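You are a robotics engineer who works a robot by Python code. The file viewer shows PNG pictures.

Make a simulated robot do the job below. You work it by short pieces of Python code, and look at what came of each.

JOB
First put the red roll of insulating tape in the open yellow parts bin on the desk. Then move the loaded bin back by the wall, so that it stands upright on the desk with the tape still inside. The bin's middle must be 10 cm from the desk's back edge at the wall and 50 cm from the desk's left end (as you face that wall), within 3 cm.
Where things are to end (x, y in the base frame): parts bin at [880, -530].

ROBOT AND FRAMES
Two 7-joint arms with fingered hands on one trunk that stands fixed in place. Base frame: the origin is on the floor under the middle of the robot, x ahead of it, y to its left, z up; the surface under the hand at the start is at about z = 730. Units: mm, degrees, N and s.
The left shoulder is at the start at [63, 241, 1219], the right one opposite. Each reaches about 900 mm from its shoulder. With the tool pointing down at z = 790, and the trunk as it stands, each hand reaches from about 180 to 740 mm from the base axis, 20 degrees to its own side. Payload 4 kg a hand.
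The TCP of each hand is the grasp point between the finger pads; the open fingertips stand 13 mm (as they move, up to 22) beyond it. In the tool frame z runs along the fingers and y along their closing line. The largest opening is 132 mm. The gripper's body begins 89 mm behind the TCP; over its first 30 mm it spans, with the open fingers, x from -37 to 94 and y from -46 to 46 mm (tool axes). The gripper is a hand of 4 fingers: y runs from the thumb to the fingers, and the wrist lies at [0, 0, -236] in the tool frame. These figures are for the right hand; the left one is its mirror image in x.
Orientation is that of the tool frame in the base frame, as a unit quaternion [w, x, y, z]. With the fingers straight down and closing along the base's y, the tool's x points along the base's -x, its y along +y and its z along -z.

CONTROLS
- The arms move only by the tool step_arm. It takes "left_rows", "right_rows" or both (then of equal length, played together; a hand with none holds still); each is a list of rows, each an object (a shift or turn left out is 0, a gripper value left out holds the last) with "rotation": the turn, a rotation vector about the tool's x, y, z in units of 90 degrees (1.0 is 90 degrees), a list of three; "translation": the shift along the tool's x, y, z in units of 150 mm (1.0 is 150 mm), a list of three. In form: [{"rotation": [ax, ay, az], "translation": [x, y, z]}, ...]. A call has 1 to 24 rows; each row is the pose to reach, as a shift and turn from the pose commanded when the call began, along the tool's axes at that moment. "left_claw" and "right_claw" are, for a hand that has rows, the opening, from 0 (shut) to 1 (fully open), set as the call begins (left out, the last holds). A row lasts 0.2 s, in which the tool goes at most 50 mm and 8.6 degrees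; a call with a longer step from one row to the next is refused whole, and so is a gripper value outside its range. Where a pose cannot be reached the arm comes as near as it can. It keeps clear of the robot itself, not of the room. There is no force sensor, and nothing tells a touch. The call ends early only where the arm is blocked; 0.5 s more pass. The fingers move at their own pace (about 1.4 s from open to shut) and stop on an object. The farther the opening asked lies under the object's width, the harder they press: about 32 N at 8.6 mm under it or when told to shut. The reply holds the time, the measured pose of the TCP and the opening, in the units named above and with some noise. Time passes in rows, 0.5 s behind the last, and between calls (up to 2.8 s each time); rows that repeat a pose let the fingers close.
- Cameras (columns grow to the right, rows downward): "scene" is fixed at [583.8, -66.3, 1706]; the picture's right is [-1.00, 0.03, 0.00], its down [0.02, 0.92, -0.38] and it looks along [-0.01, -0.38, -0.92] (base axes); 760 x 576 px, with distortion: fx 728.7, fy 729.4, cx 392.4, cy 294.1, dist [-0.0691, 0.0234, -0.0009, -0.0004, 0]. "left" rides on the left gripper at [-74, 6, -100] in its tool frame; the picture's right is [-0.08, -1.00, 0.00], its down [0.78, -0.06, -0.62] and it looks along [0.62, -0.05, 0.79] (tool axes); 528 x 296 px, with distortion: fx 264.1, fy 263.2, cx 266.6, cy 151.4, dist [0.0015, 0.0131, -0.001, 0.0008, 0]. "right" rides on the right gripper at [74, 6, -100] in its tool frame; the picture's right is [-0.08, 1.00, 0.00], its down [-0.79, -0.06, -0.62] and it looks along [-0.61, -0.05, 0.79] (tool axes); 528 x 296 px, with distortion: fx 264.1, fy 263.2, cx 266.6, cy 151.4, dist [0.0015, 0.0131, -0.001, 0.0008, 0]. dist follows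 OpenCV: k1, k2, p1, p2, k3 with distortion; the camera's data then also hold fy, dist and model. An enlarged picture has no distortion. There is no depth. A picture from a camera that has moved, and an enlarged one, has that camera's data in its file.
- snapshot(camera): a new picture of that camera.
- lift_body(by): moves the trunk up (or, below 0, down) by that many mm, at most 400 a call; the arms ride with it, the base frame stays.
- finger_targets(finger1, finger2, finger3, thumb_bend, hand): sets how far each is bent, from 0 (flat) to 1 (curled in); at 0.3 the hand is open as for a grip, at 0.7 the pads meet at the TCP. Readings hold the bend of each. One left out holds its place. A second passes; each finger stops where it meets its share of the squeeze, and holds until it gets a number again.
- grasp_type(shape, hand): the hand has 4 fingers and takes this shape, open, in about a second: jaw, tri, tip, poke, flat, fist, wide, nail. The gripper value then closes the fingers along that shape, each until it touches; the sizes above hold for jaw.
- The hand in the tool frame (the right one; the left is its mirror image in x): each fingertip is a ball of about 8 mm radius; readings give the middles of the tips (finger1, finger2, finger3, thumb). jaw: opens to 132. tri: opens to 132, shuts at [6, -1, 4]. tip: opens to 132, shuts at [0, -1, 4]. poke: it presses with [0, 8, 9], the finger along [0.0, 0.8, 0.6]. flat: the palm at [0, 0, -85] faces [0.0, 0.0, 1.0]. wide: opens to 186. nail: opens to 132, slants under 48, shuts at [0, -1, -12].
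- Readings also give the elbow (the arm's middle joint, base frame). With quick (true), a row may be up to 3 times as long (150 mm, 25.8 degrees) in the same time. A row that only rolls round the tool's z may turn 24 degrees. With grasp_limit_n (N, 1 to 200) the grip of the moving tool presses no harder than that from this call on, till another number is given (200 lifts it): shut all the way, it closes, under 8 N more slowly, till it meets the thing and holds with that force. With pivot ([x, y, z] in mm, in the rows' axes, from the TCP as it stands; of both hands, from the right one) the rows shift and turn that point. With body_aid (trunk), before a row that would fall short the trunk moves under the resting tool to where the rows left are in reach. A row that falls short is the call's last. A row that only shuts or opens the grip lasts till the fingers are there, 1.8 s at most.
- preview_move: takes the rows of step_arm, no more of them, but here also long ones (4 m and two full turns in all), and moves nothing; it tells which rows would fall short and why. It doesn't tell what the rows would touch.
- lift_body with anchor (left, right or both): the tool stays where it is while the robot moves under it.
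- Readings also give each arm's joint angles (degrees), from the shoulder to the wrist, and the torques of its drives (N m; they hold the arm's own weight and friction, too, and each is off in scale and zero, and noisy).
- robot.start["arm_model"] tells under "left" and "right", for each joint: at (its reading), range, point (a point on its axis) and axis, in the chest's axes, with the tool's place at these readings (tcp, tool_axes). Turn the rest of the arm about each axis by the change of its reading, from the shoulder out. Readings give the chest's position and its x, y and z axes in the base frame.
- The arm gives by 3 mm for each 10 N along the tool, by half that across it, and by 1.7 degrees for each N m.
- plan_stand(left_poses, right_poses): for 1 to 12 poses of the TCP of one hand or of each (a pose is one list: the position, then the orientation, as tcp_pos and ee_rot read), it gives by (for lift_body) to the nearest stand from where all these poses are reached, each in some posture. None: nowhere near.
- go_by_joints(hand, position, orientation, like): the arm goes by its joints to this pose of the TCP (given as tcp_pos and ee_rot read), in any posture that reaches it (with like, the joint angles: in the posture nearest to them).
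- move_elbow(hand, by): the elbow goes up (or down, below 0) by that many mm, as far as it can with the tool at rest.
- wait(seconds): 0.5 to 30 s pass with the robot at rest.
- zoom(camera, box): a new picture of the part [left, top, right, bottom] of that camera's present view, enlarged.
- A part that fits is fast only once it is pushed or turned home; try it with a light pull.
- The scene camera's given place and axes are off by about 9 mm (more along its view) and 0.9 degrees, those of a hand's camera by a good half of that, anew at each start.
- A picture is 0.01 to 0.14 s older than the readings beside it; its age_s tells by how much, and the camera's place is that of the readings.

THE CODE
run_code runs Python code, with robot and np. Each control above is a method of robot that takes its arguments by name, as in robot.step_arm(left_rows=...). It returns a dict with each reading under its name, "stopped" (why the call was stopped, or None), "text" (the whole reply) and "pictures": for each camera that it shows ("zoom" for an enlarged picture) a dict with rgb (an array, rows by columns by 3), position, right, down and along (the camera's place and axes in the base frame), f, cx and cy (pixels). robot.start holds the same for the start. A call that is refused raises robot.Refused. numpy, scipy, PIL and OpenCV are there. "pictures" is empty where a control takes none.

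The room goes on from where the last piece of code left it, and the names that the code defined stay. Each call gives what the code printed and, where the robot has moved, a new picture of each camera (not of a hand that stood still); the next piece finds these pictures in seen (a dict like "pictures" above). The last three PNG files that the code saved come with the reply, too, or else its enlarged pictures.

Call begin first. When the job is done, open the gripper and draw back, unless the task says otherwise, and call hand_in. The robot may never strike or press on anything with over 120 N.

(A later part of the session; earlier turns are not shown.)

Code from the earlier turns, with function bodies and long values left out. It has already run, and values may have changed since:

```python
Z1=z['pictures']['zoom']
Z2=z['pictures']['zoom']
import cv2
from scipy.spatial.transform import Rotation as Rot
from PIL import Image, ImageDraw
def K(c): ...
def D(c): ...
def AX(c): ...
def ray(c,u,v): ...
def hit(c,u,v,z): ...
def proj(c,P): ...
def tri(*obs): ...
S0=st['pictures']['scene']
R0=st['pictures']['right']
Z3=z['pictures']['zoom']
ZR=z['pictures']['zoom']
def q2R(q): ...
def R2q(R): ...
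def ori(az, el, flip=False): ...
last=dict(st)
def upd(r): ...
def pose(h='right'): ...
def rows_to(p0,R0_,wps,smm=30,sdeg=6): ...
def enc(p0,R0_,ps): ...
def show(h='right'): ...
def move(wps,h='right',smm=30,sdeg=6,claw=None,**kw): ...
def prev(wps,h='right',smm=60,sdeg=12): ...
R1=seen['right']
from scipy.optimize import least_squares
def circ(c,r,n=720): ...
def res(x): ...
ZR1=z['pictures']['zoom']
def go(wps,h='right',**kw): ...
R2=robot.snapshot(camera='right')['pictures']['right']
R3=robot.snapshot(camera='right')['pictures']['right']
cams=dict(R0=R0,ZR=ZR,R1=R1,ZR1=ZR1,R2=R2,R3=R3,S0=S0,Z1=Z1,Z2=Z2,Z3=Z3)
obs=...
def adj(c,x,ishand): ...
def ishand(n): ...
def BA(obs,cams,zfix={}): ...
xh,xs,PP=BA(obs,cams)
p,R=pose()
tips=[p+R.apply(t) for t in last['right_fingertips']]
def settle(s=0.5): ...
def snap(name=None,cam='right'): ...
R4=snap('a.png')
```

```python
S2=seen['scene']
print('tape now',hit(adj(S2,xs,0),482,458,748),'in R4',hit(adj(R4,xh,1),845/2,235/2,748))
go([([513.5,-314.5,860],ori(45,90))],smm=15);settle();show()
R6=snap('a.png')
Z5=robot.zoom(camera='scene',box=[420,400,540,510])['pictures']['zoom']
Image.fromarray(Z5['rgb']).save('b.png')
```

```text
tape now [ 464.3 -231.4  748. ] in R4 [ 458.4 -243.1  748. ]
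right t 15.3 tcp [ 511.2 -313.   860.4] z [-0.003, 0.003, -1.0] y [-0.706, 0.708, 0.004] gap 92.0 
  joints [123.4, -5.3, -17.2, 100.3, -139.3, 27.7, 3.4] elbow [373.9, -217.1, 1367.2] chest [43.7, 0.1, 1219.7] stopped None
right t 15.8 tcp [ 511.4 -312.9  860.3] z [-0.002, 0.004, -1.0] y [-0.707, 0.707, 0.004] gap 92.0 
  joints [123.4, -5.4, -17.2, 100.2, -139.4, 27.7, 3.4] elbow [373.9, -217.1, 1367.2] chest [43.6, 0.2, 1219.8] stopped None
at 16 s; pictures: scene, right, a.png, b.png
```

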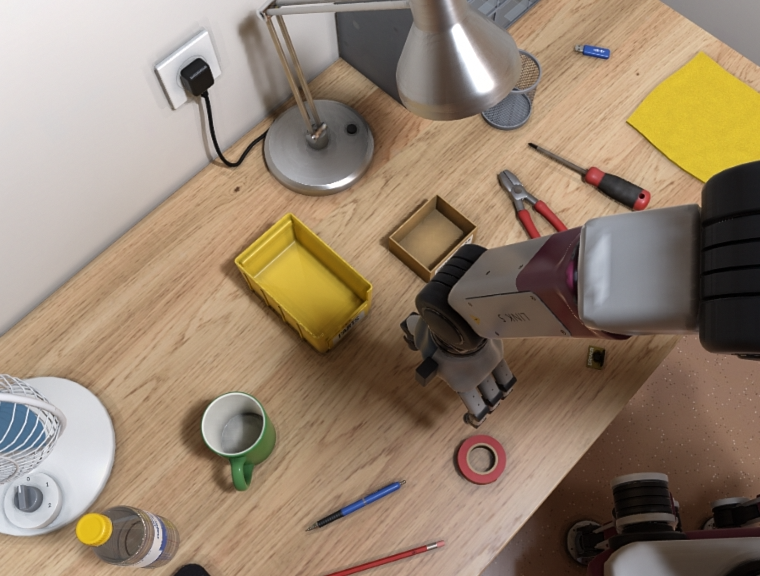

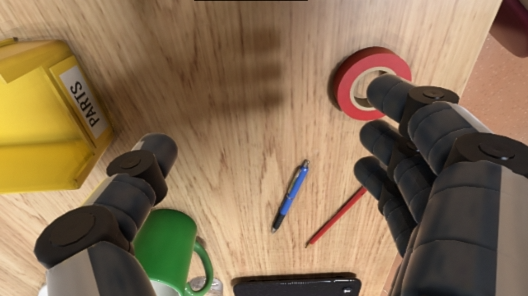

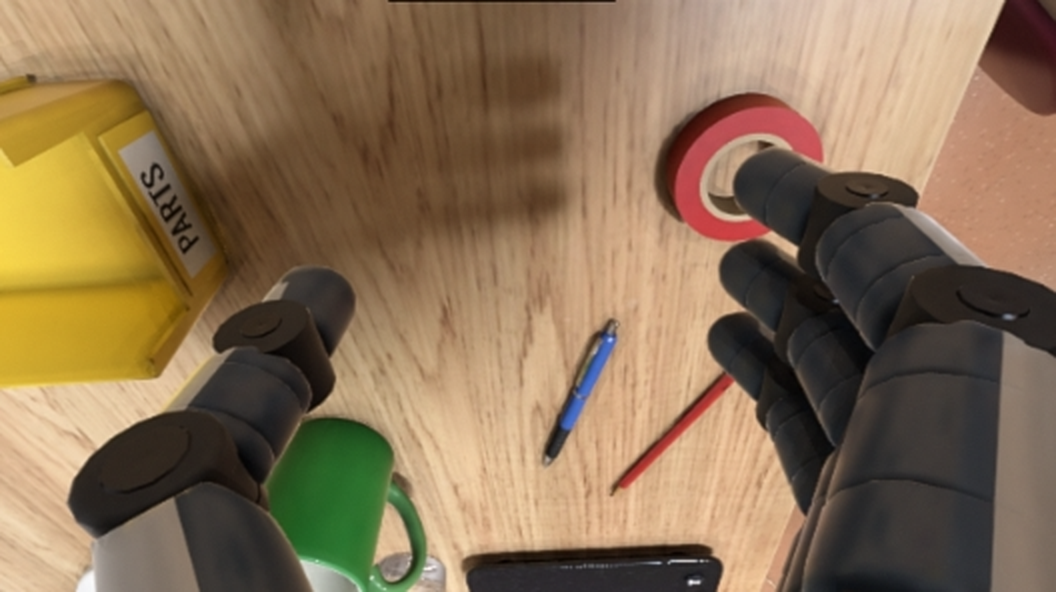

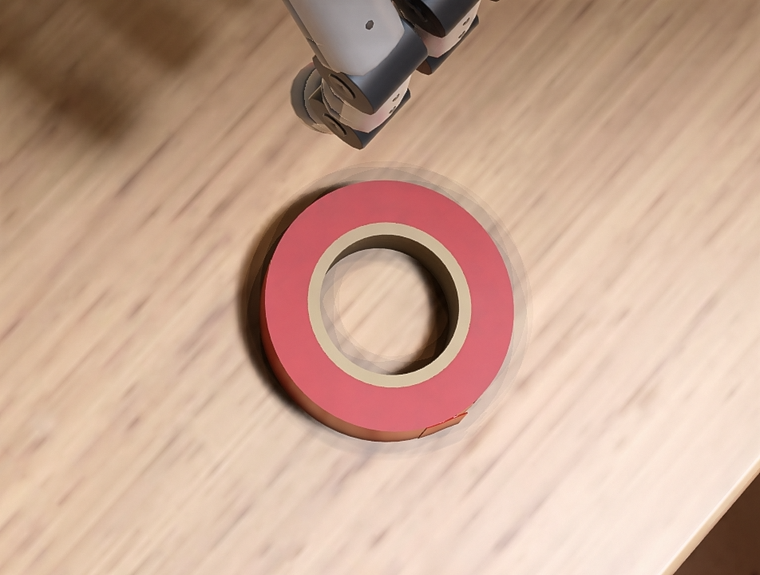

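```python
T1=hit(adj(Z5,xs,0),389.5,305,748);print(T1,hit(adj(R6,xh,1),748/2,177/2,748))
go([([T1[0],T1[1],850],ori(45,90))],smm=25);settle()
R7=snap('a.png')
go([([T1[0],T1[1],785],ori(45,90))],smm=15);settle();show()
R8=snap('b.png')
def tape_center(c,z=748):
    im=c['rgb'].astype(int);m=((im[...,0]>1.7*im[...,1])&(im[...,0]>1.5*im[...,2])&(im[...,0]>60)).astype(np.uint8)
    n,l,s_,ce=cv2.connectedComponentsWithStats(m);i=1+np.argmax(s_[1:,4])
    cs,h=cv2.findContours((l==i).astype(np.uint8),cv2.RETR_CCOMP,cv2.CHAIN_APPROX_NONE)
    out=[]
    for cn in cs:
        if len(cn)>60:
            P=np.array([hit(adj(c,xh,1),a,b,z)[:2] for a,b in cn[:,0]])
            sol=np.linalg.lstsq(np.c_[2*P,np.ones(len(P))],(P**2).sum(1),rcond=None)[0]
            out.append((sol[:2],np.sqrt(sol[2]+sol[:2]@sol[:2])))
    return out
print(tape_center(R7),tape_center(R8))
```

```text
[ 464.2 -230.4  748. ] [ 464.1 -229.5  748. ]
right t 17.1 tcp [ 462.1 -228.4  850.7] z [0.002, -0.004, -1.0] y [-0.707, 0.707, -0.004] gap 92.0 
  joints [126.9, -12.1, -7.1, 112.0, -133.4, 17.2, 5.8] elbow [357.4, -172.7, 1383.9] chest [42.6, 0.1, 1221.3] stopped None
right t 19.0 tcp [ 467.3 -234.2  783.3] z [0.001, -0.002, -1.0] y [-0.707, 0.707, -0.002] gap 92.0 
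  joints [115.9, -9.0, -6.3, 104.8, -131.3, 12.2, 2.8] elbow [387.9, -189.7, 1327.4] chest [42.8, 0.0, 1221.3] stopped None
right t 19.5 tcp [ 466.8 -233.9  783.7] z [0.001, -0.002, -1.0] y [-0.707, 0.707, -0.002] gap 92.0 
  joints [115.9, -8.9, -6.2, 104.9, -131.3, 12.0, 2.7] elbow [384.9, -187.8, 1327.2] chest [42.5, 0.3, 1221.3] stopped None
[(array([ 463.5, -230.9]), np.float64(31.862125206345667)), (array([ 464.1, -229.9]), np.float64(20.432712234814556))] [(array([ 463.3, -231.3]), np.float64(31.902386119962248)), (array([ 464.7, -229.4]), np.float64(20.35131277698049))]
at 20 s; pictures: scene, right, a.png, b.png
```

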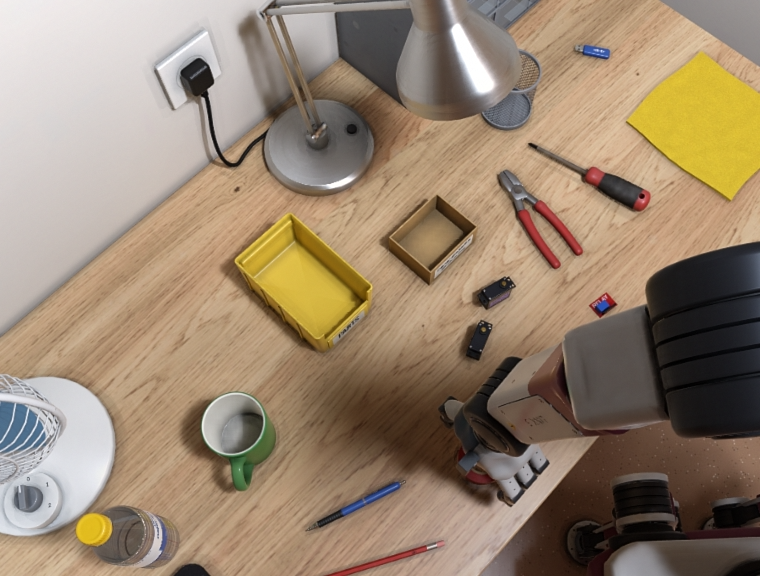

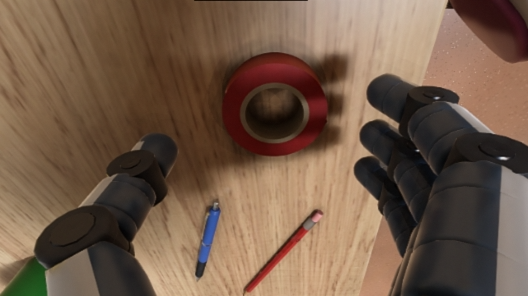

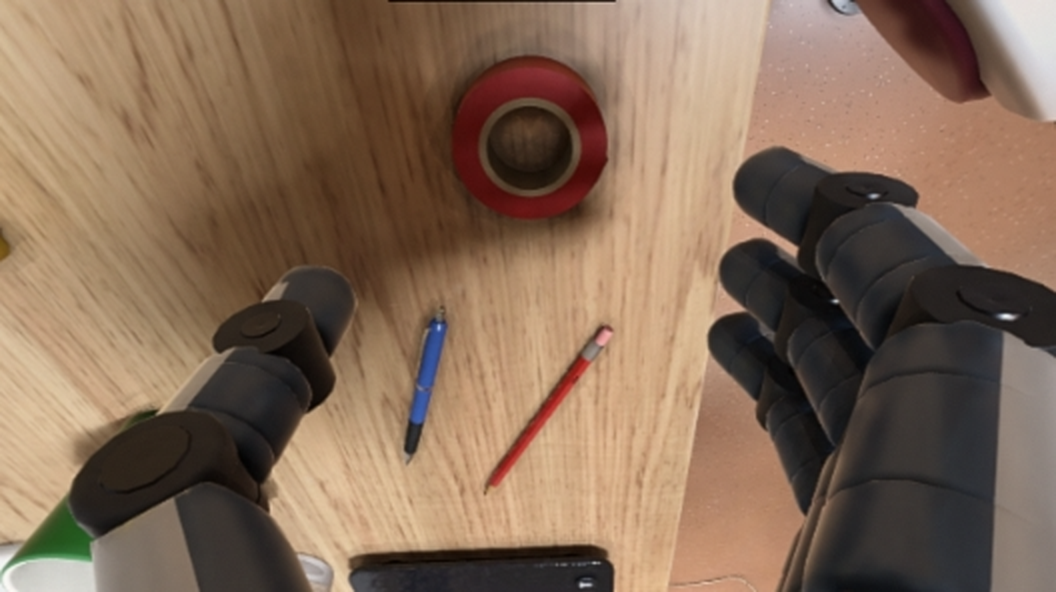

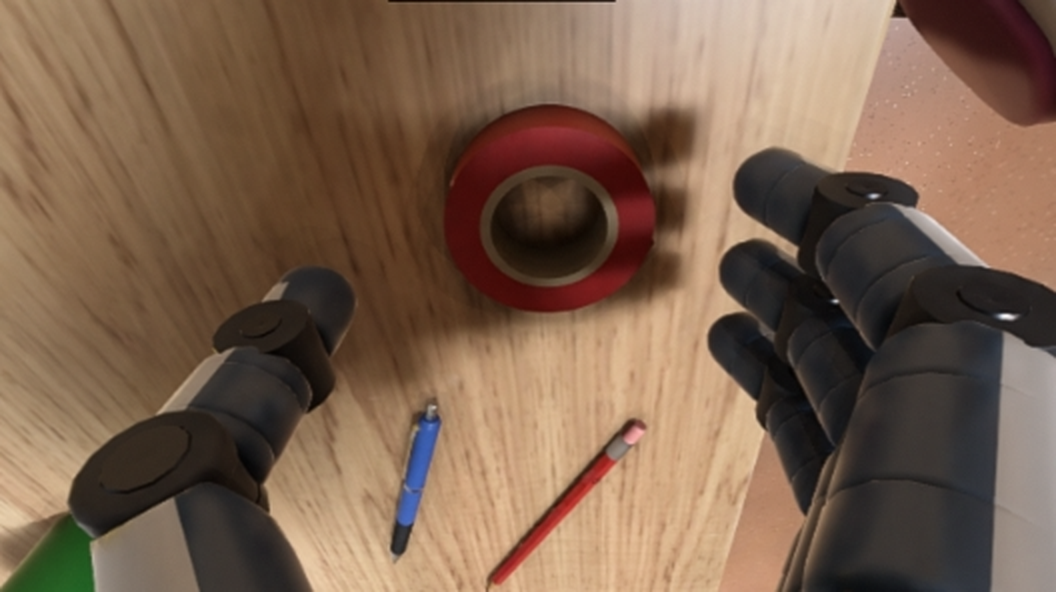

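```python
go([([464.3,-230,748],ori(45,90))],smm=8);settle();show()
R9=snap('a.png');tc=tape_center(R9);print(tc)
def hold(claw,n=3,h='right',**kw):
    r=upd(robot.step_arm(**{h+'_rows':[dict(translation=[0,0,0])]*n,h+'_claw':claw},**kw));show(h);print(last[h+'_fingertips'],last[h+'_bend']);return r
if np.linalg.norm(tc[-1][0]-pose()[0][:2])<6:
    hold(0,n=6,grasp_limit_n=15)
    snap('b.png')
```

```text
right t 21.0 tcp [ 465.7 -231.3  747.2] z [0.002, 0.005, -1.0] y [-0.706, 0.708, 0.002] gap 92.0 
  joints [110.3, -7.2, -4.8, 101.3, -130.2, 9.2, 1.1] elbow [395.0, -201.3, 1297.2] chest [42.5, 0.2, 1221.3] stopped None
right t 21.5 tcp [ 465.5 -231.3  747.1] z [0.002, 0.005, -1.0] y [-0.706, 0.708, 0.002] gap 92.0 
  joints [110.3, -7.2, -4.8, 101.3, -130.2, 9.2, 1.0] elbow [395.0, -201.3, 1297.2] chest [42.6, 0.2, 1221.3] stopped None
[(array([ 460.7, -230.5]), np.float64(28.852357964778317))]
right t 24.7 tcp [ 465.5 -231.2  747. ] z [0.002, 0.005, -1.0] y [-0.706, 0.708, 0.002] gap 49.6 
  joints [110.3, -7.2, -4.8, 101.3, -130.2, 9.2, 1.1] elbow [395.0, -201.3, 1297.2] chest [42.6, 0.2, 1221.3] stopped None
[[23.0, 23.6, 4.5], [0.1, 32.9, 4.7], [-23.5, 25.2, 4.7], [1.2, -40.4, 2.7]] [0.6, 0.55, 0.6, 0.52]
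at 25 s; pictures: scene, right, a.png, b.png
```

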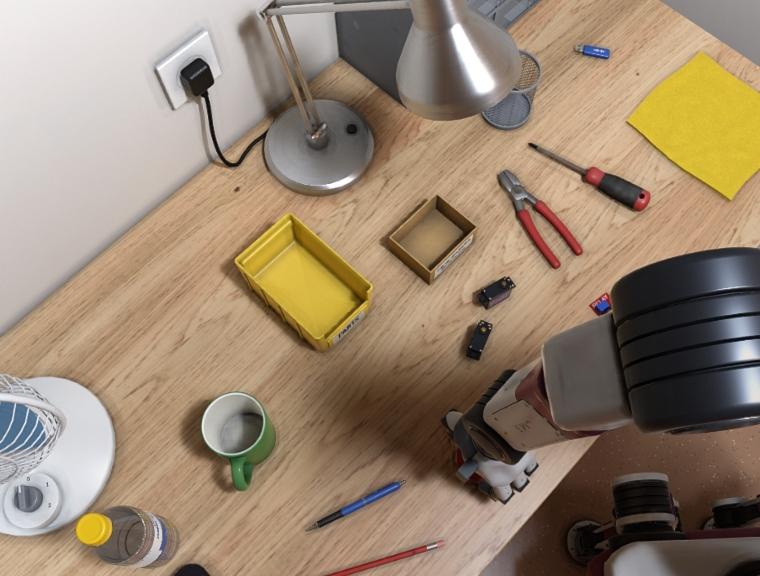

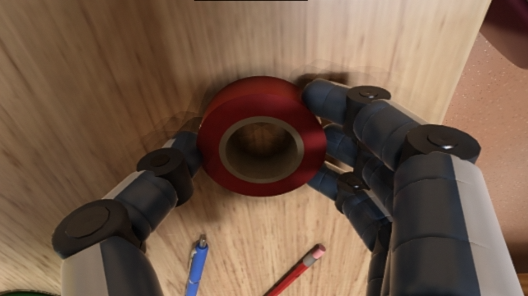

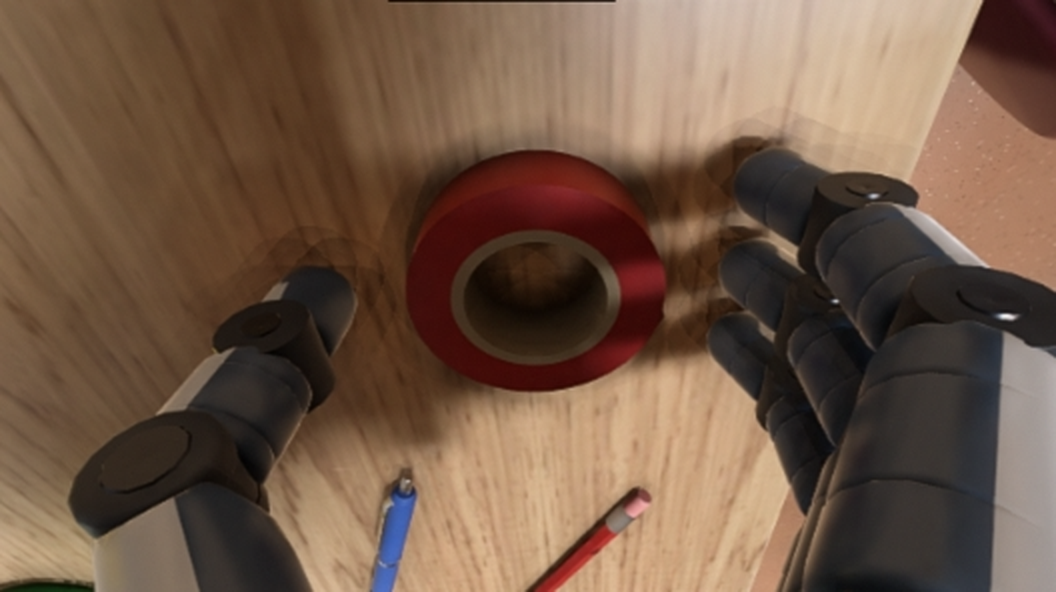

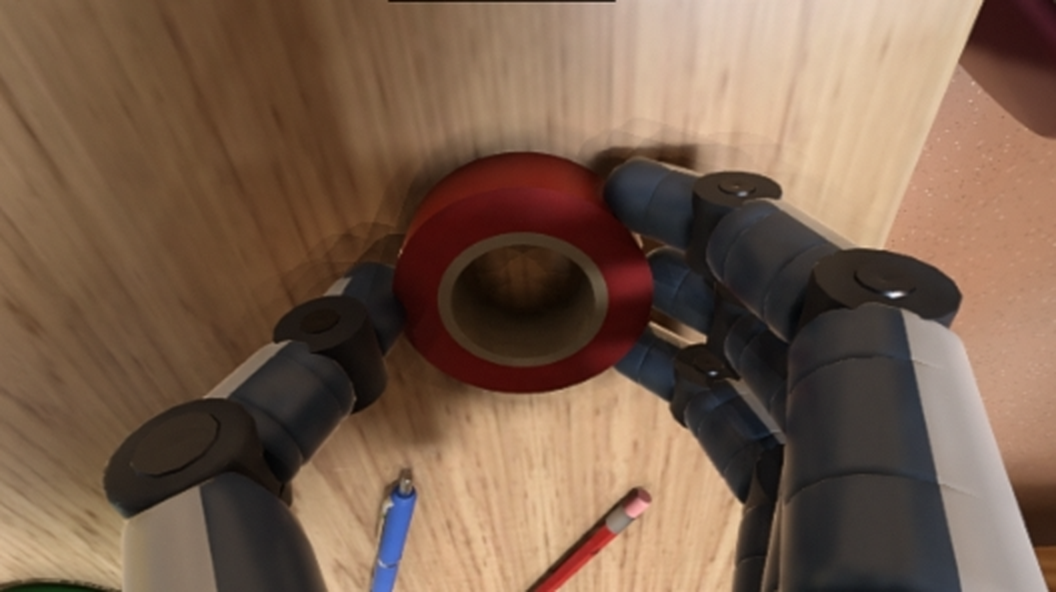

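```python
go([([465.5,-231,775],ori(45,90))],smm=8)
go([([480,-270,880],ori(45,90))],smm=20);settle();show()
print(last['right_fingertips'])
R10=snap('a.png')
```

```text
right t 26.0 tcp [ 464.8 -230.4  775.4] z [0.003, -0.003, -1.0] y [-0.707, 0.707, -0.004] gap 49.6 
  joints [114.8, -9.0, -5.7, 104.8, -129.6, 11.0, 1.4] elbow [388.8, -190.7, 1317.2] chest [42.7, 0.0, 1221.3] stopped None
right t 27.7 tcp [ 480.3 -268.9  880.1] z [-0.007, -0.003, -1.0] y [-0.707, 0.707, 0.003] gap 49.6 
  joints [129.9, -10.0, -12.7, 109.7, -137.9, 24.3, 5.6] elbow [354.8, -189.4, 1400.1] chest [44.4, 1.4, 1218.4] stopped None
right t 28.2 tcp [ 480.5 -269.3  880.6] z [-0.007, -0.003, -1.0] y [-0.707, 0.707, 0.003] gap 49.6 
  joints [129.9, -10.1, -12.8, 109.6, -137.9, 24.4, 5.7] elbow [354.8, -189.4, 1400.1] chest [43.9, 1.2, 1218.5] stopped None
[[23.0, 23.6, 4.5], [0.1, 32.9, 4.7], [-23.5, 25.2, 4.7], [1.2, -40.4, 2.7]]
at 28 s; pictures: scene, right, a.png
```

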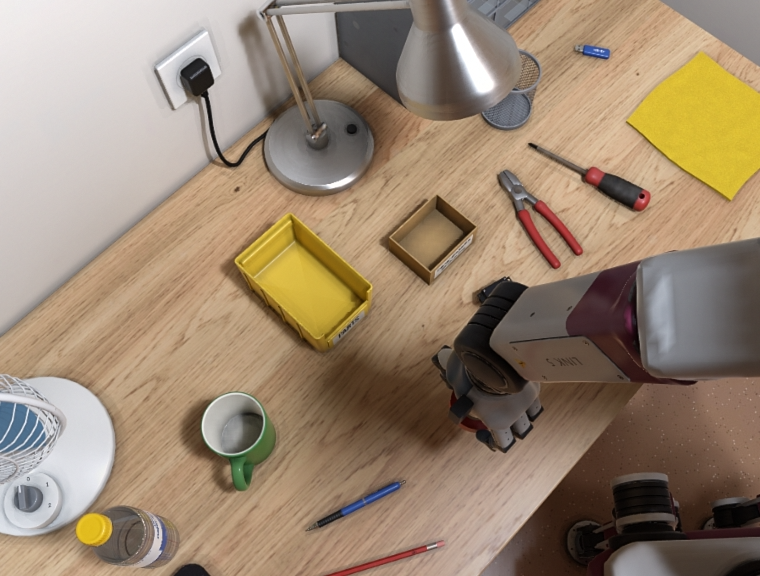

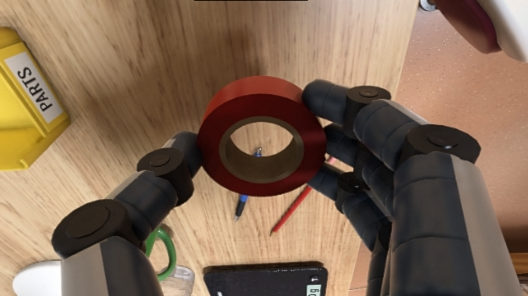

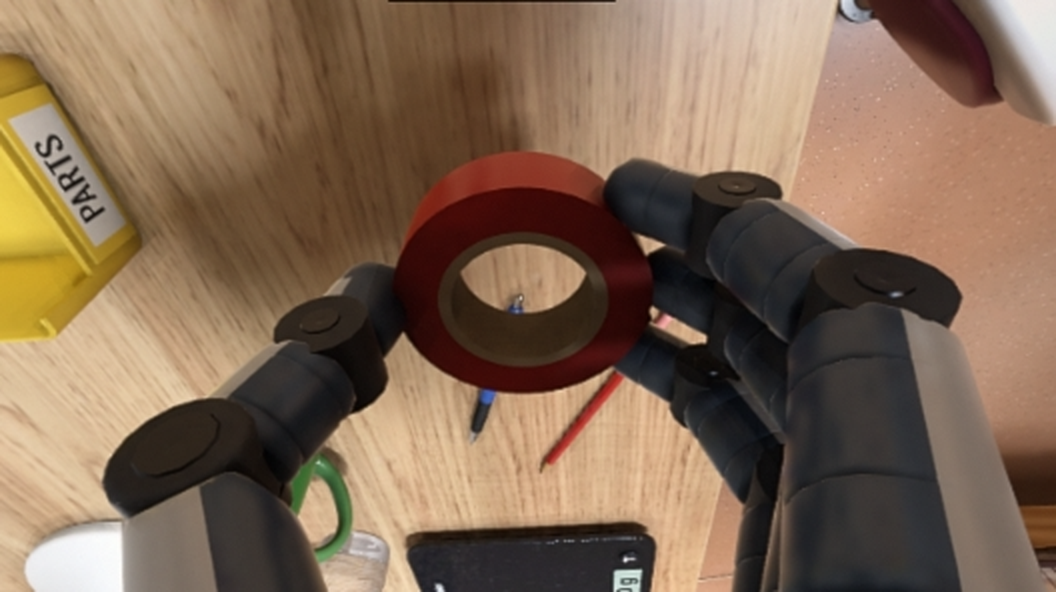

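```python
go([([560,-320,870],ori(45,90))],smm=25)
r=upd(robot.lift_body(by=-100,anchor='right'));print(r['text'])
```

```text
right t 29.6 tcp [ 559.9 -320.5  868.1] z [0.004, -0.0, -1.0] y [-0.706, 0.708, -0.003] gap 49.2 
  joints [119.6, -7.0, -21.4, 88.8, -140.6, 36.4, 7.8] elbow [382.1, -211.6, 1350.3] chest [42.1, -0.5, 1217.8] stopped None
time_s: 31.9
left_tcp_pos: [448.1, 199.3, 976.6]
left_ee_rot: [-0.001, 0.0, 1.0, 0.0]
left_finger_gap: 131.8
left_shape: jaw
left_bend: [0.3, 0.3, 0.3, 0.3]
left_fingertips: [[-23.9, 74.1, 5.0], [-0.3, 74.0, 5.1], [22.8, 74.3, 5.0], [0.2, -75.8, 4.9]]
left_joint angles: [148.6, 47.3, 56.8, 127.0, 114.3, 75.1, -21.9]
left_joint torques: [12.1, -3.82, 5.97, -3.48, -0.19, -0.17, -0.09]
left_elbow: [305.1, 477.7, 1281.6]
right_tcp_pos: [561.5, -321.0, 868.7]
right_ee_rot: [0.003, -0.382, 0.924, -0.002]
right_finger_gap: 49.2
right_shape: jaw
right_bend: [0.6, 0.55, 0.6, 0.52]
right_fingertips: [[23.0, 23.6, 4.5], [0.1, 32.9, 4.7], [-23.5, 25.2, 4.7], [1.2, -40.4, 2.7]]
right_joint angles: [148.5, -10.0, -22.5, 104.7, -142.3, 39.3, 4.8]
right_joint torques: [15.61, -1.19, -3.83, -3.91, -0.02, 0.07, 0.03]
right_elbow: [377.2, -193.1, 1335.2]
trunk travel left (down, up): [-132.0, 219.0]
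chest position: [93.7, -0.4, 1122.9]
chest axes: [[0.9683, 0.0, -0.2496], [0.0, 1.0, 0.0], [0.2496, 0.0, 0.9683]]
at 32 s; pictures: scene, right, left
```

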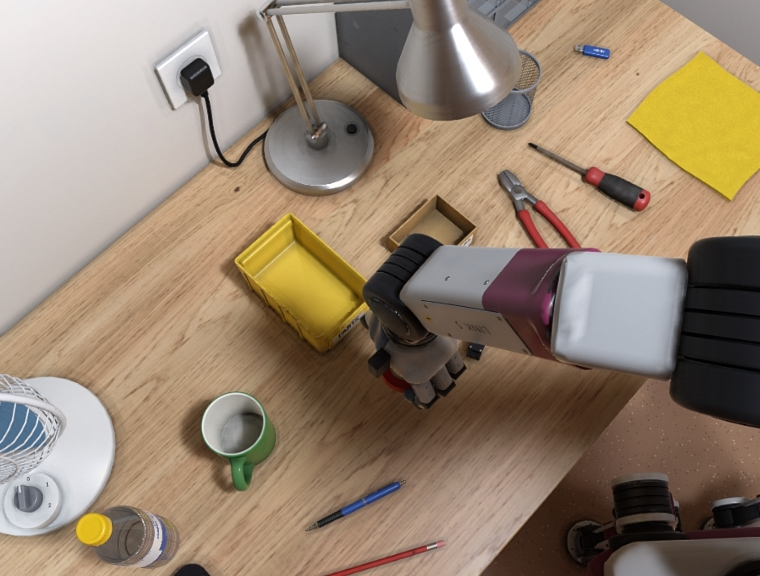

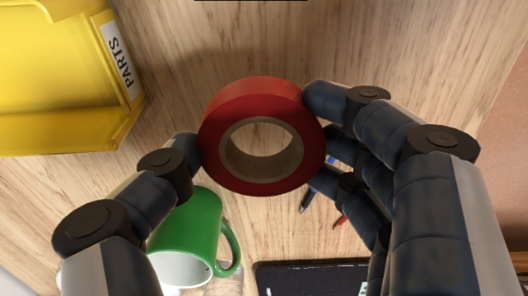

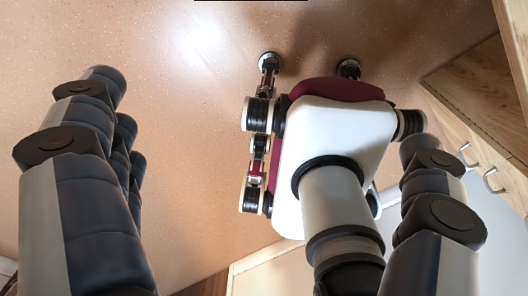

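```python
c=adj(seen['right'],xh,1);p,R=pose()
def tool_hit(c,u_,v_,x):
    o,d=ray(c,u_,v_);o=R.inv().apply(o-p);d=R.inv().apply(d);return o+d*(x-o[0])/d[0]
print('f1 dip',tool_hit(c,737/2,185/2,32),'f1 pip',tool_hit(c,888/2,278/2,34),tool_hit(c,960/2,295/2,34))
print('th dip',tool_hit(c,320/2,320/2,10),'th pip',tool_hit(c,178/2,440/2,12),tool_hit(c,105/2,480/2,12))
print('tape',tool_hit(c,523/2,299/2,0))
BC=np.array([693.3,-471.8])
prev([([640,-420,860],ori(45,90)),([BC[0],BC[1],850],ori(45,90)),([BC[0],BC[1],752],ori(45,90))]);
```

```text
f1 dip [ 32.   42.6 -10.5] f1 pip [ 34.   51.2 -44.7] [ 34.   57.4 -49.2]
th dip [ 10.  -42.1 -15.2] th pip [ 12.  -54.5 -47.1] [ 12.  -61.9 -53.9]
tape [ 0.  -0.2  1. ]
7 every row is in reach
right fingertips at the last pose, as now bent (base frame): [[659.0, -469.0, 746.0], [669.0, -447.0, 746.0], [691.0, -436.0, 746.0], [721.0, -498.0, 747.0]]
at 32 s; pictures: scene
```

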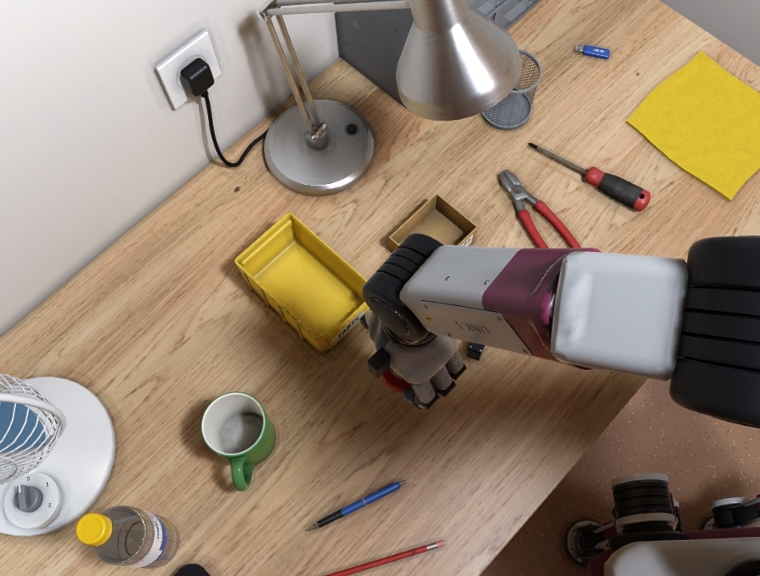

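```python
u=np.array([np.cos(np.radians(-44.7)),np.sin(np.radians(-44.7)),0]);w=np.array([-u[1],u[0],0])
Dp=np.r_[BC,0]-5*u
Rd=ori(45.3,90)
go([([640,-420,860],Rd),([Dp[0],Dp[1],845],Rd)],smm=20);settle();show()
R11=snap()
def overlay(c,polys,name,sc=2):
    im=Image.fromarray(c['rgb']);im=im.resize((im.width*sc,im.height*sc),Image.LANCZOS);d=ImageDraw.Draw(im)
    for P in polys:
        P=np.array(P,float);Q=np.concatenate([np.linspace(P[i],P[(i+1)%len(P)],12) for i in range(len(P))])
        Q=Q[(Q-c['position'])@c['along']>20]
        if len(Q)>1:
            uv=(proj(c,Q)+0.5)*sc-0.5;d.line([tuple(x) for x in uv],fill=(0,255,255),width=1)
    im.save(name)
def binpoly(C,z,L=163,W=103,uu=None):
    uu=u if uu is None else uu;ww=np.array([-uu[1],uu[0],0]);C=np.array([C[0],C[1],z])
    return [C+a*L/2*uu+b*W/2*ww for a,b in [(1,1),(1,-1),(-1,-1),(-1,1)]]
overlay(adj(R11,xh,1),[binpoly(BC,805),binpoly(BC,732,155,95)],'a.png')
```

```text
right t 34.5 tcp [ 688.3 -467.   845. ] z [0.003, 0.003, -1.0] y [-0.712, 0.702, 0.0] gap 49.2 
  joints [123.2, 6.6, -37.7, 53.6, -141.8, 64.1, 6.3] elbow [443.7, -297.7, 1196.7] chest [96.5, 0.6, 1120.4] stopped None
right t 35.0 tcp [ 688.5 -466.9  844.8] z [0.003, 0.003, -1.0] y [-0.712, 0.702, 0.0] gap 49.2 
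  joints [123.3, 6.5, -37.7, 53.9, -141.8, 63.9, 6.2] elbow [443.7, -297.7, 1196.7] chest [96.8, 0.3, 1120.4] stopped None
at 35 s; pictures: scene, right, a.png
```

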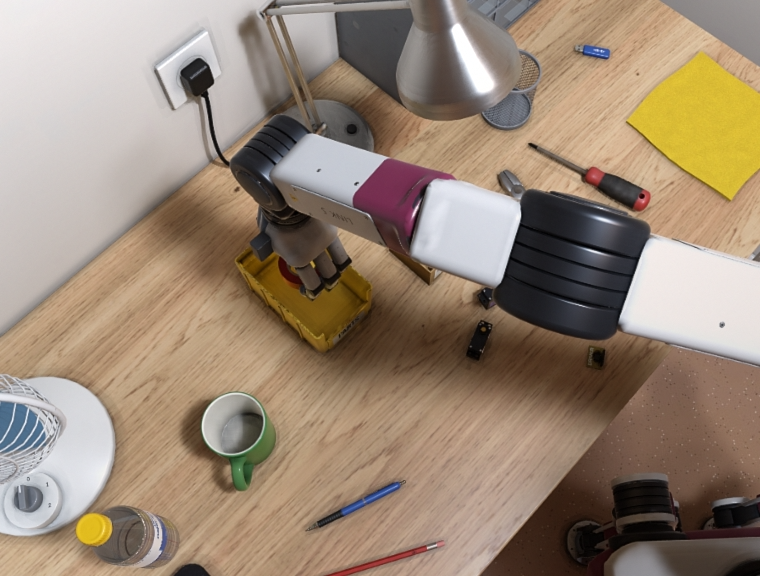

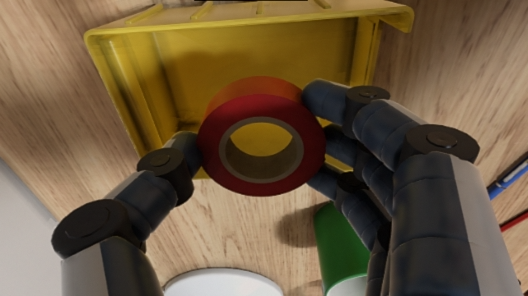

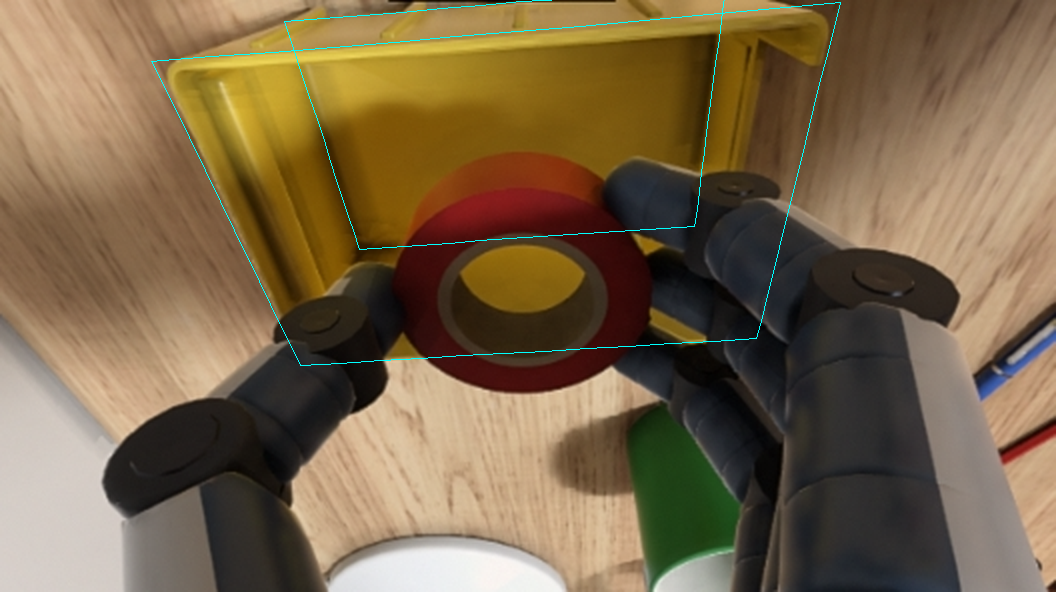

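```python
go([([Dp[0]-1,Dp[1]+0.5,790],Rd)],smm=12);settle()
R12=snap();overlay(adj(R12,xh,1),[binpoly(BC,805)],'a.png')
go([([Dp[0]-1,Dp[1]+0.5,760],Rd)],smm=8);settle();show()
R13=snap();overlay(adj(R13,xh,1),[binpoly(BC,805)],'b.png')
print(last['right_joint torques'])
```

```text
right t 36.4 tcp [ 690.  -466.4  787.5] z [-0.01, 0.002, -1.0] y [-0.711, 0.704, 0.009] gap 49.2 
  joints [116.4, 7.7, -36.8, 49.8, -139.8, 61.5, 6.6] elbow [452.6, -305.2, 1157.9] chest [97.0, 0.3, 1120.3] stopped None
right t 38.1 tcp [ 689.4 -470.4  761. ] z [0.0, 0.004, -1.0] y [-0.711, 0.704, 0.003] gap 49.4 
  joints [113.2, 8.5, -36.2, 48.1, -138.5, 59.5, 6.3] elbow [451.4, -309.9, 1139.6] chest [96.9, 0.3, 1120.3] stopped None
right t 38.6 tcp [ 689.4 -470.2  760.8] z [0.0, 0.004, -1.0] y [-0.711, 0.704, 0.003] gap 49.4 
  joints [113.2, 8.5, -36.2, 48.1, -138.5, 59.4, 6.3] elbow [451.3, -309.7, 1138.9] chest [96.8, 0.4, 1120.4] stopped None
[20.33, -2.22, -4.16, -4.29, -0.05, 0.0, 0.01]
at 39 s; pictures: scene, right, a.png, b.png
```

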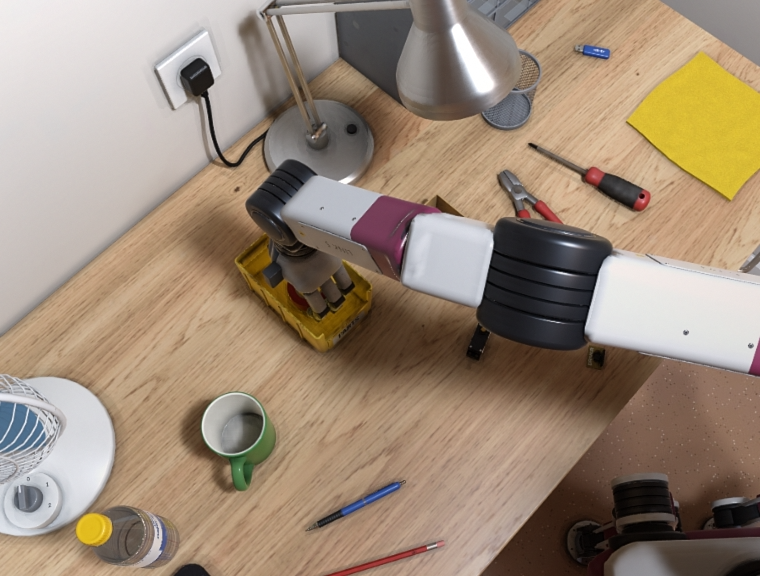

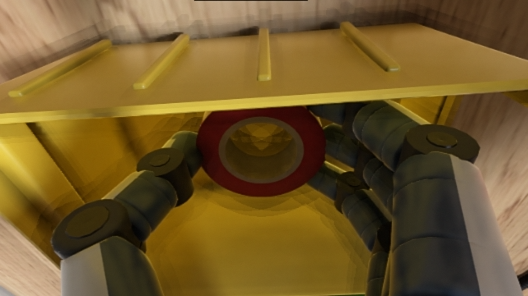

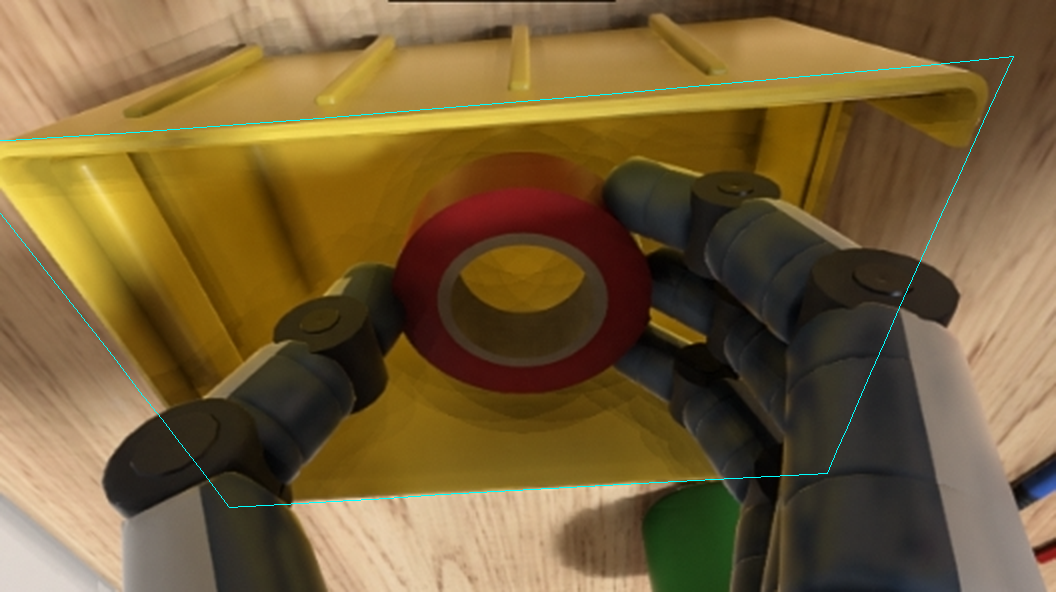

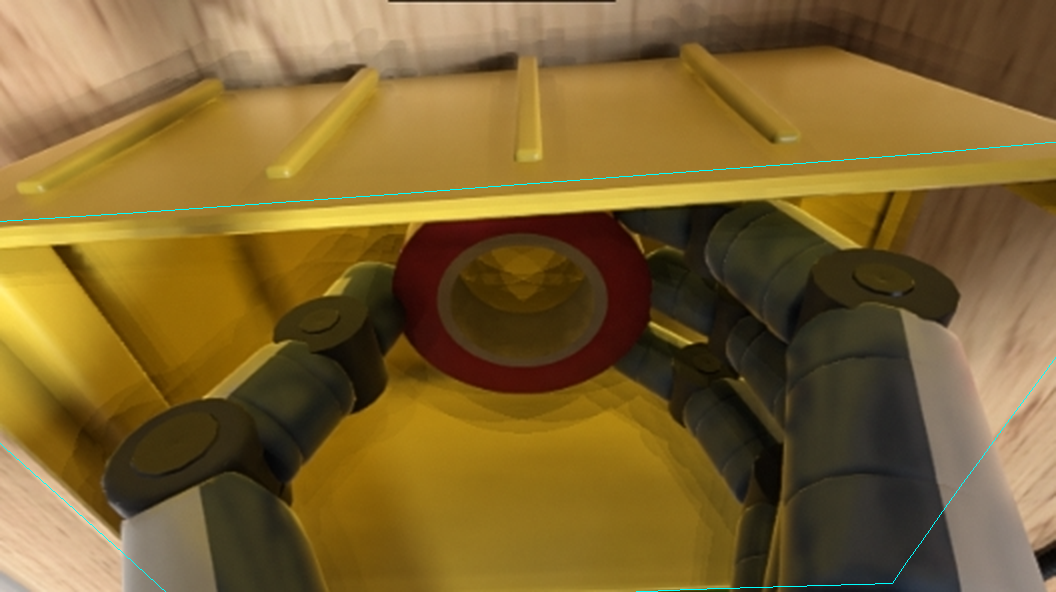

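```python
p,R=pose()
move([([p[0]-0.5,p[1]+1.5,750],R)],smm=4);settle();show();print(last['right_joint torques'])
hold(0.54,n=4)
snap('a.png')
p,R=pose()
go([([p[0],p[1],800],R)],smm=10)
go([([p[0],p[1],860],R)],smm=15);settle()
snap('b.png');
```

```text
right t 39.6 tcp [ 687.7 -467.7  750.3] z [0.0, 0.004, -1.0] y [-0.711, 0.704, 0.003] gap 49.4 
  joints [112.7, 9.1, -34.2, 47.9, -140.2, 58.2, 7.0] elbow [453.2, -312.1, 1138.0] chest [96.8, 0.5, 1120.2] stopped None
right t 40.1 tcp [ 687.6 -467.7  750.2] z [0.0, 0.004, -1.0] y [-0.711, 0.704, 0.003] gap 49.4 
  joints [112.7, 9.1, -34.2, 47.9, -140.2, 58.1, 6.9] elbow [453.2, -312.1, 1138.0] chest [96.7, 0.6, 1120.1] stopped None
[18.78, -1.44, -3.77, -3.58, -0.15, 0.0, -0.03]
right t 41.9 tcp [ 688.  -467.6  749.8] z [0.0, 0.004, -1.0] y [-0.711, 0.704, 0.003] gap 71.3 
  joints [112.6, 9.1, -34.3, 47.9, -140.2, 58.1, 6.9] elbow [452.4, -310.7, 1134.0] chest [97.0, 0.4, 1120.1] stopped None
[[22.8, 42.5, 5.1], [-0.1, 42.3, 4.4], [-23.2, 43.3, 5.1], [0.8, -46.6, 2.9]] [0.49, 0.49, 0.49, 0.48]
right t 43.6 tcp [ 688.3 -467.6  800.4] z [0.0, 0.004, -1.0] y [-0.711, 0.704, 0.003] gap 71.3 
  joints [118.8, 7.5, -36.4, 52.4, -140.5, 60.8, 5.9] elbow [451.8, -306.8, 1171.6] chest [97.3, -0.2, 1119.7] stopped None
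right t 45.5 tcp [ 685.3 -464.8  859.8] z [0.0, 0.004, -1.0] y [-0.711, 0.704, 0.003] gap 71.3 
  joints [124.3, 5.0, -40.5, 55.5, -139.2, 65.4, 4.7] elbow [440.7, -290.0, 1207.3] chest [96.8, -0.4, 1120.8] stopped None
at 46 s; pictures: scene, right, a.png, b.png
```

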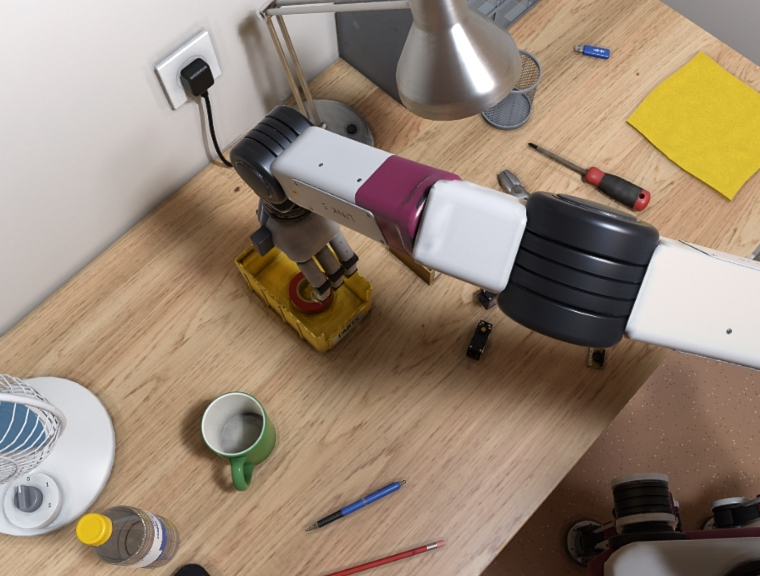

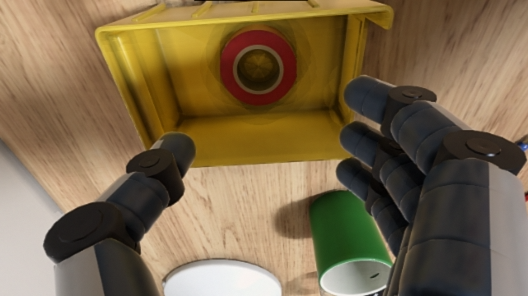

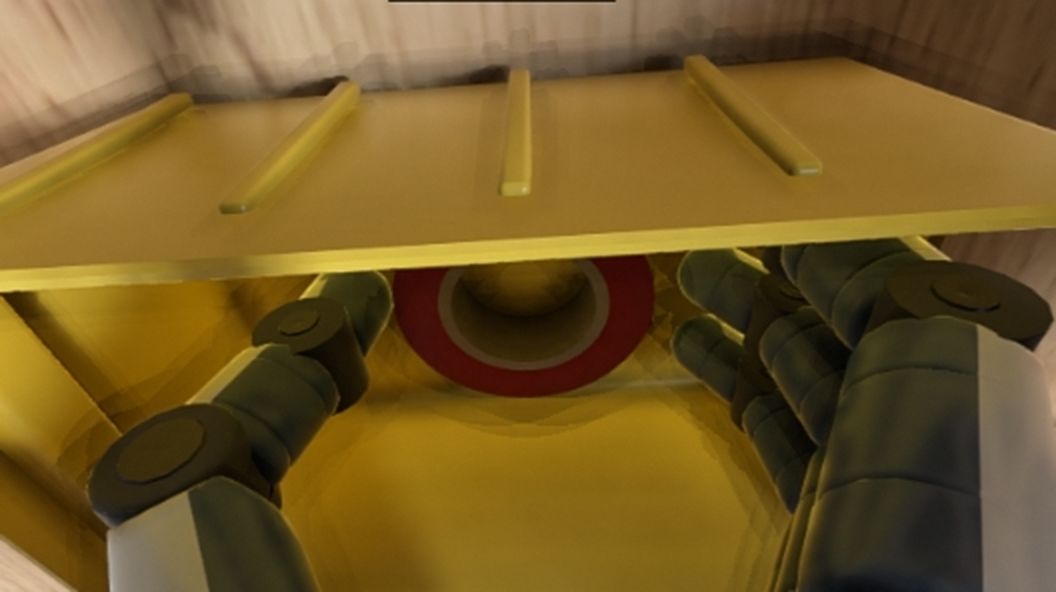

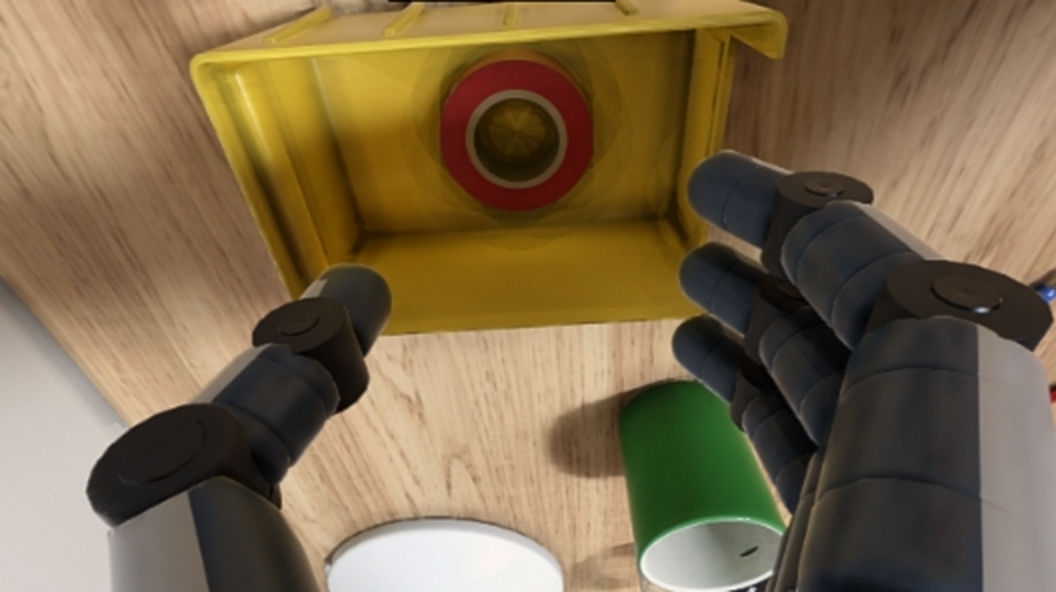

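```python
c=adj(R13,xh,1)
for uv in [(785,135),(528,155),(282,172),(32,187)]:
    o,d=ray(c,uv[0]/2,uv[1]/2);t=(-52-(o-np.r_[BC,0])@w)/(d@w);X=o+t*d;print('rib top u,z',round((X-np.r_[BC,0])@u,1),round(X[2],1))
G=np.array([880,-530.])
for el in [65,60,55]:
    for back in [20,35]:
        q=R2q(ori(-44.7,el))
        ps=[np.r_[BC,785]-u*back,np.r_[G,785]-u*back,np.r_[G,815]-u*back,np.r_[G+[12,-5],785]-u*back]
        print(el,back,robot.plan_stand(right_poses=[list(map(float,p))+q for p in ps])['text'])
Rg=ori(-44.7,60);zg=Rg.as_matrix()[:,2]
Pg=np.r_[BC,785]-u*30
prev([([670,-440,880],ori(0,80)),(Pg-zg*90,Rg),(Pg,Rg)]);
```

```text
rib top u,z -39.4 797.9
rib top u,z -8.3 797.8
rib top u,z 23.0 797.2
rib top u,z 56.1 796.4
65 20 by: None
65 35 by: None
60 20 by: None
60 35 by: -100.0
55 20 by: -100.0
55 35 by: -100.0
11 every row is in reach
right fingertips at the last pose, as now bent (base frame): [[691.0, -411.0, 769.0], [706.0, -425.0, 781.0], [720.0, -438.0, 793.0], [643.0, -488.0, 782.0]]
at 46 s; pictures: scene
```

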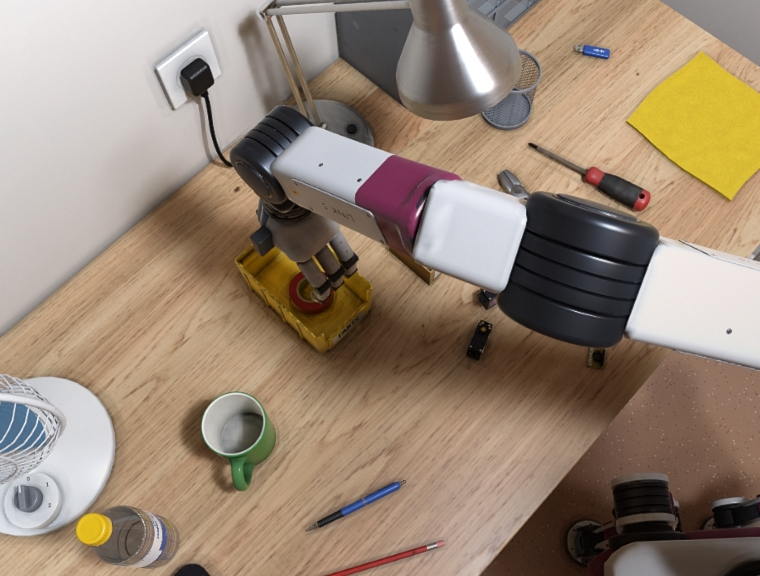

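```python
Rg=ori(-44.7,55);zg=Rg.as_matrix()[:,2]
Pg=np.r_[BC,783]-u*35
go([([675,-445,885],ori(0,82))],claw=1.0,smm=20,sdeg=6)
go([(Pg-zg*85,Rg)],smm=15,sdeg=5);settle();show()
R14=snap();overlay(adj(R14,xh,1),[binpoly(BC,805,160,101)],'a.png')
```

```text
right t 48.2 tcp [ 677.1 -446.   886.8] z [0.144, -0.004, -0.99] y [-0.004, 1.0, -0.004] gap 131.3 
  joints [130.8, -3.5, -45.7, 73.5, -124.6, 57.3, 37.4] elbow [434.7, -242.1, 1247.5] chest [97.1, -0.3, 1120.7] stopped None
right t 51.4 tcp [ 633.4 -413.5  849.4] z [0.407, -0.405, -0.819] y [0.704, 0.71, -0.001] gap 131.3 
  joints [148.0, 6.5, -7.9, 109.3, -109.3, -19.0, 50.5] elbow [387.5, -282.8, 1322.7] chest [100.5, -0.2, 1118.4] stopped None
right t 51.9 tcp [ 634.2 -413.9  850.5] z [0.41, -0.403, -0.818] y [0.701, 0.713, 0.0] gap 131.3 
  joints [148.1, 6.4, -8.0, 109.2, -109.1, -18.8, 50.3] elbow [387.5, -282.8, 1322.7] chest [99.5, -0.4, 1118.4] stopped None
at 52 s; pictures: scene, right, a.png
```

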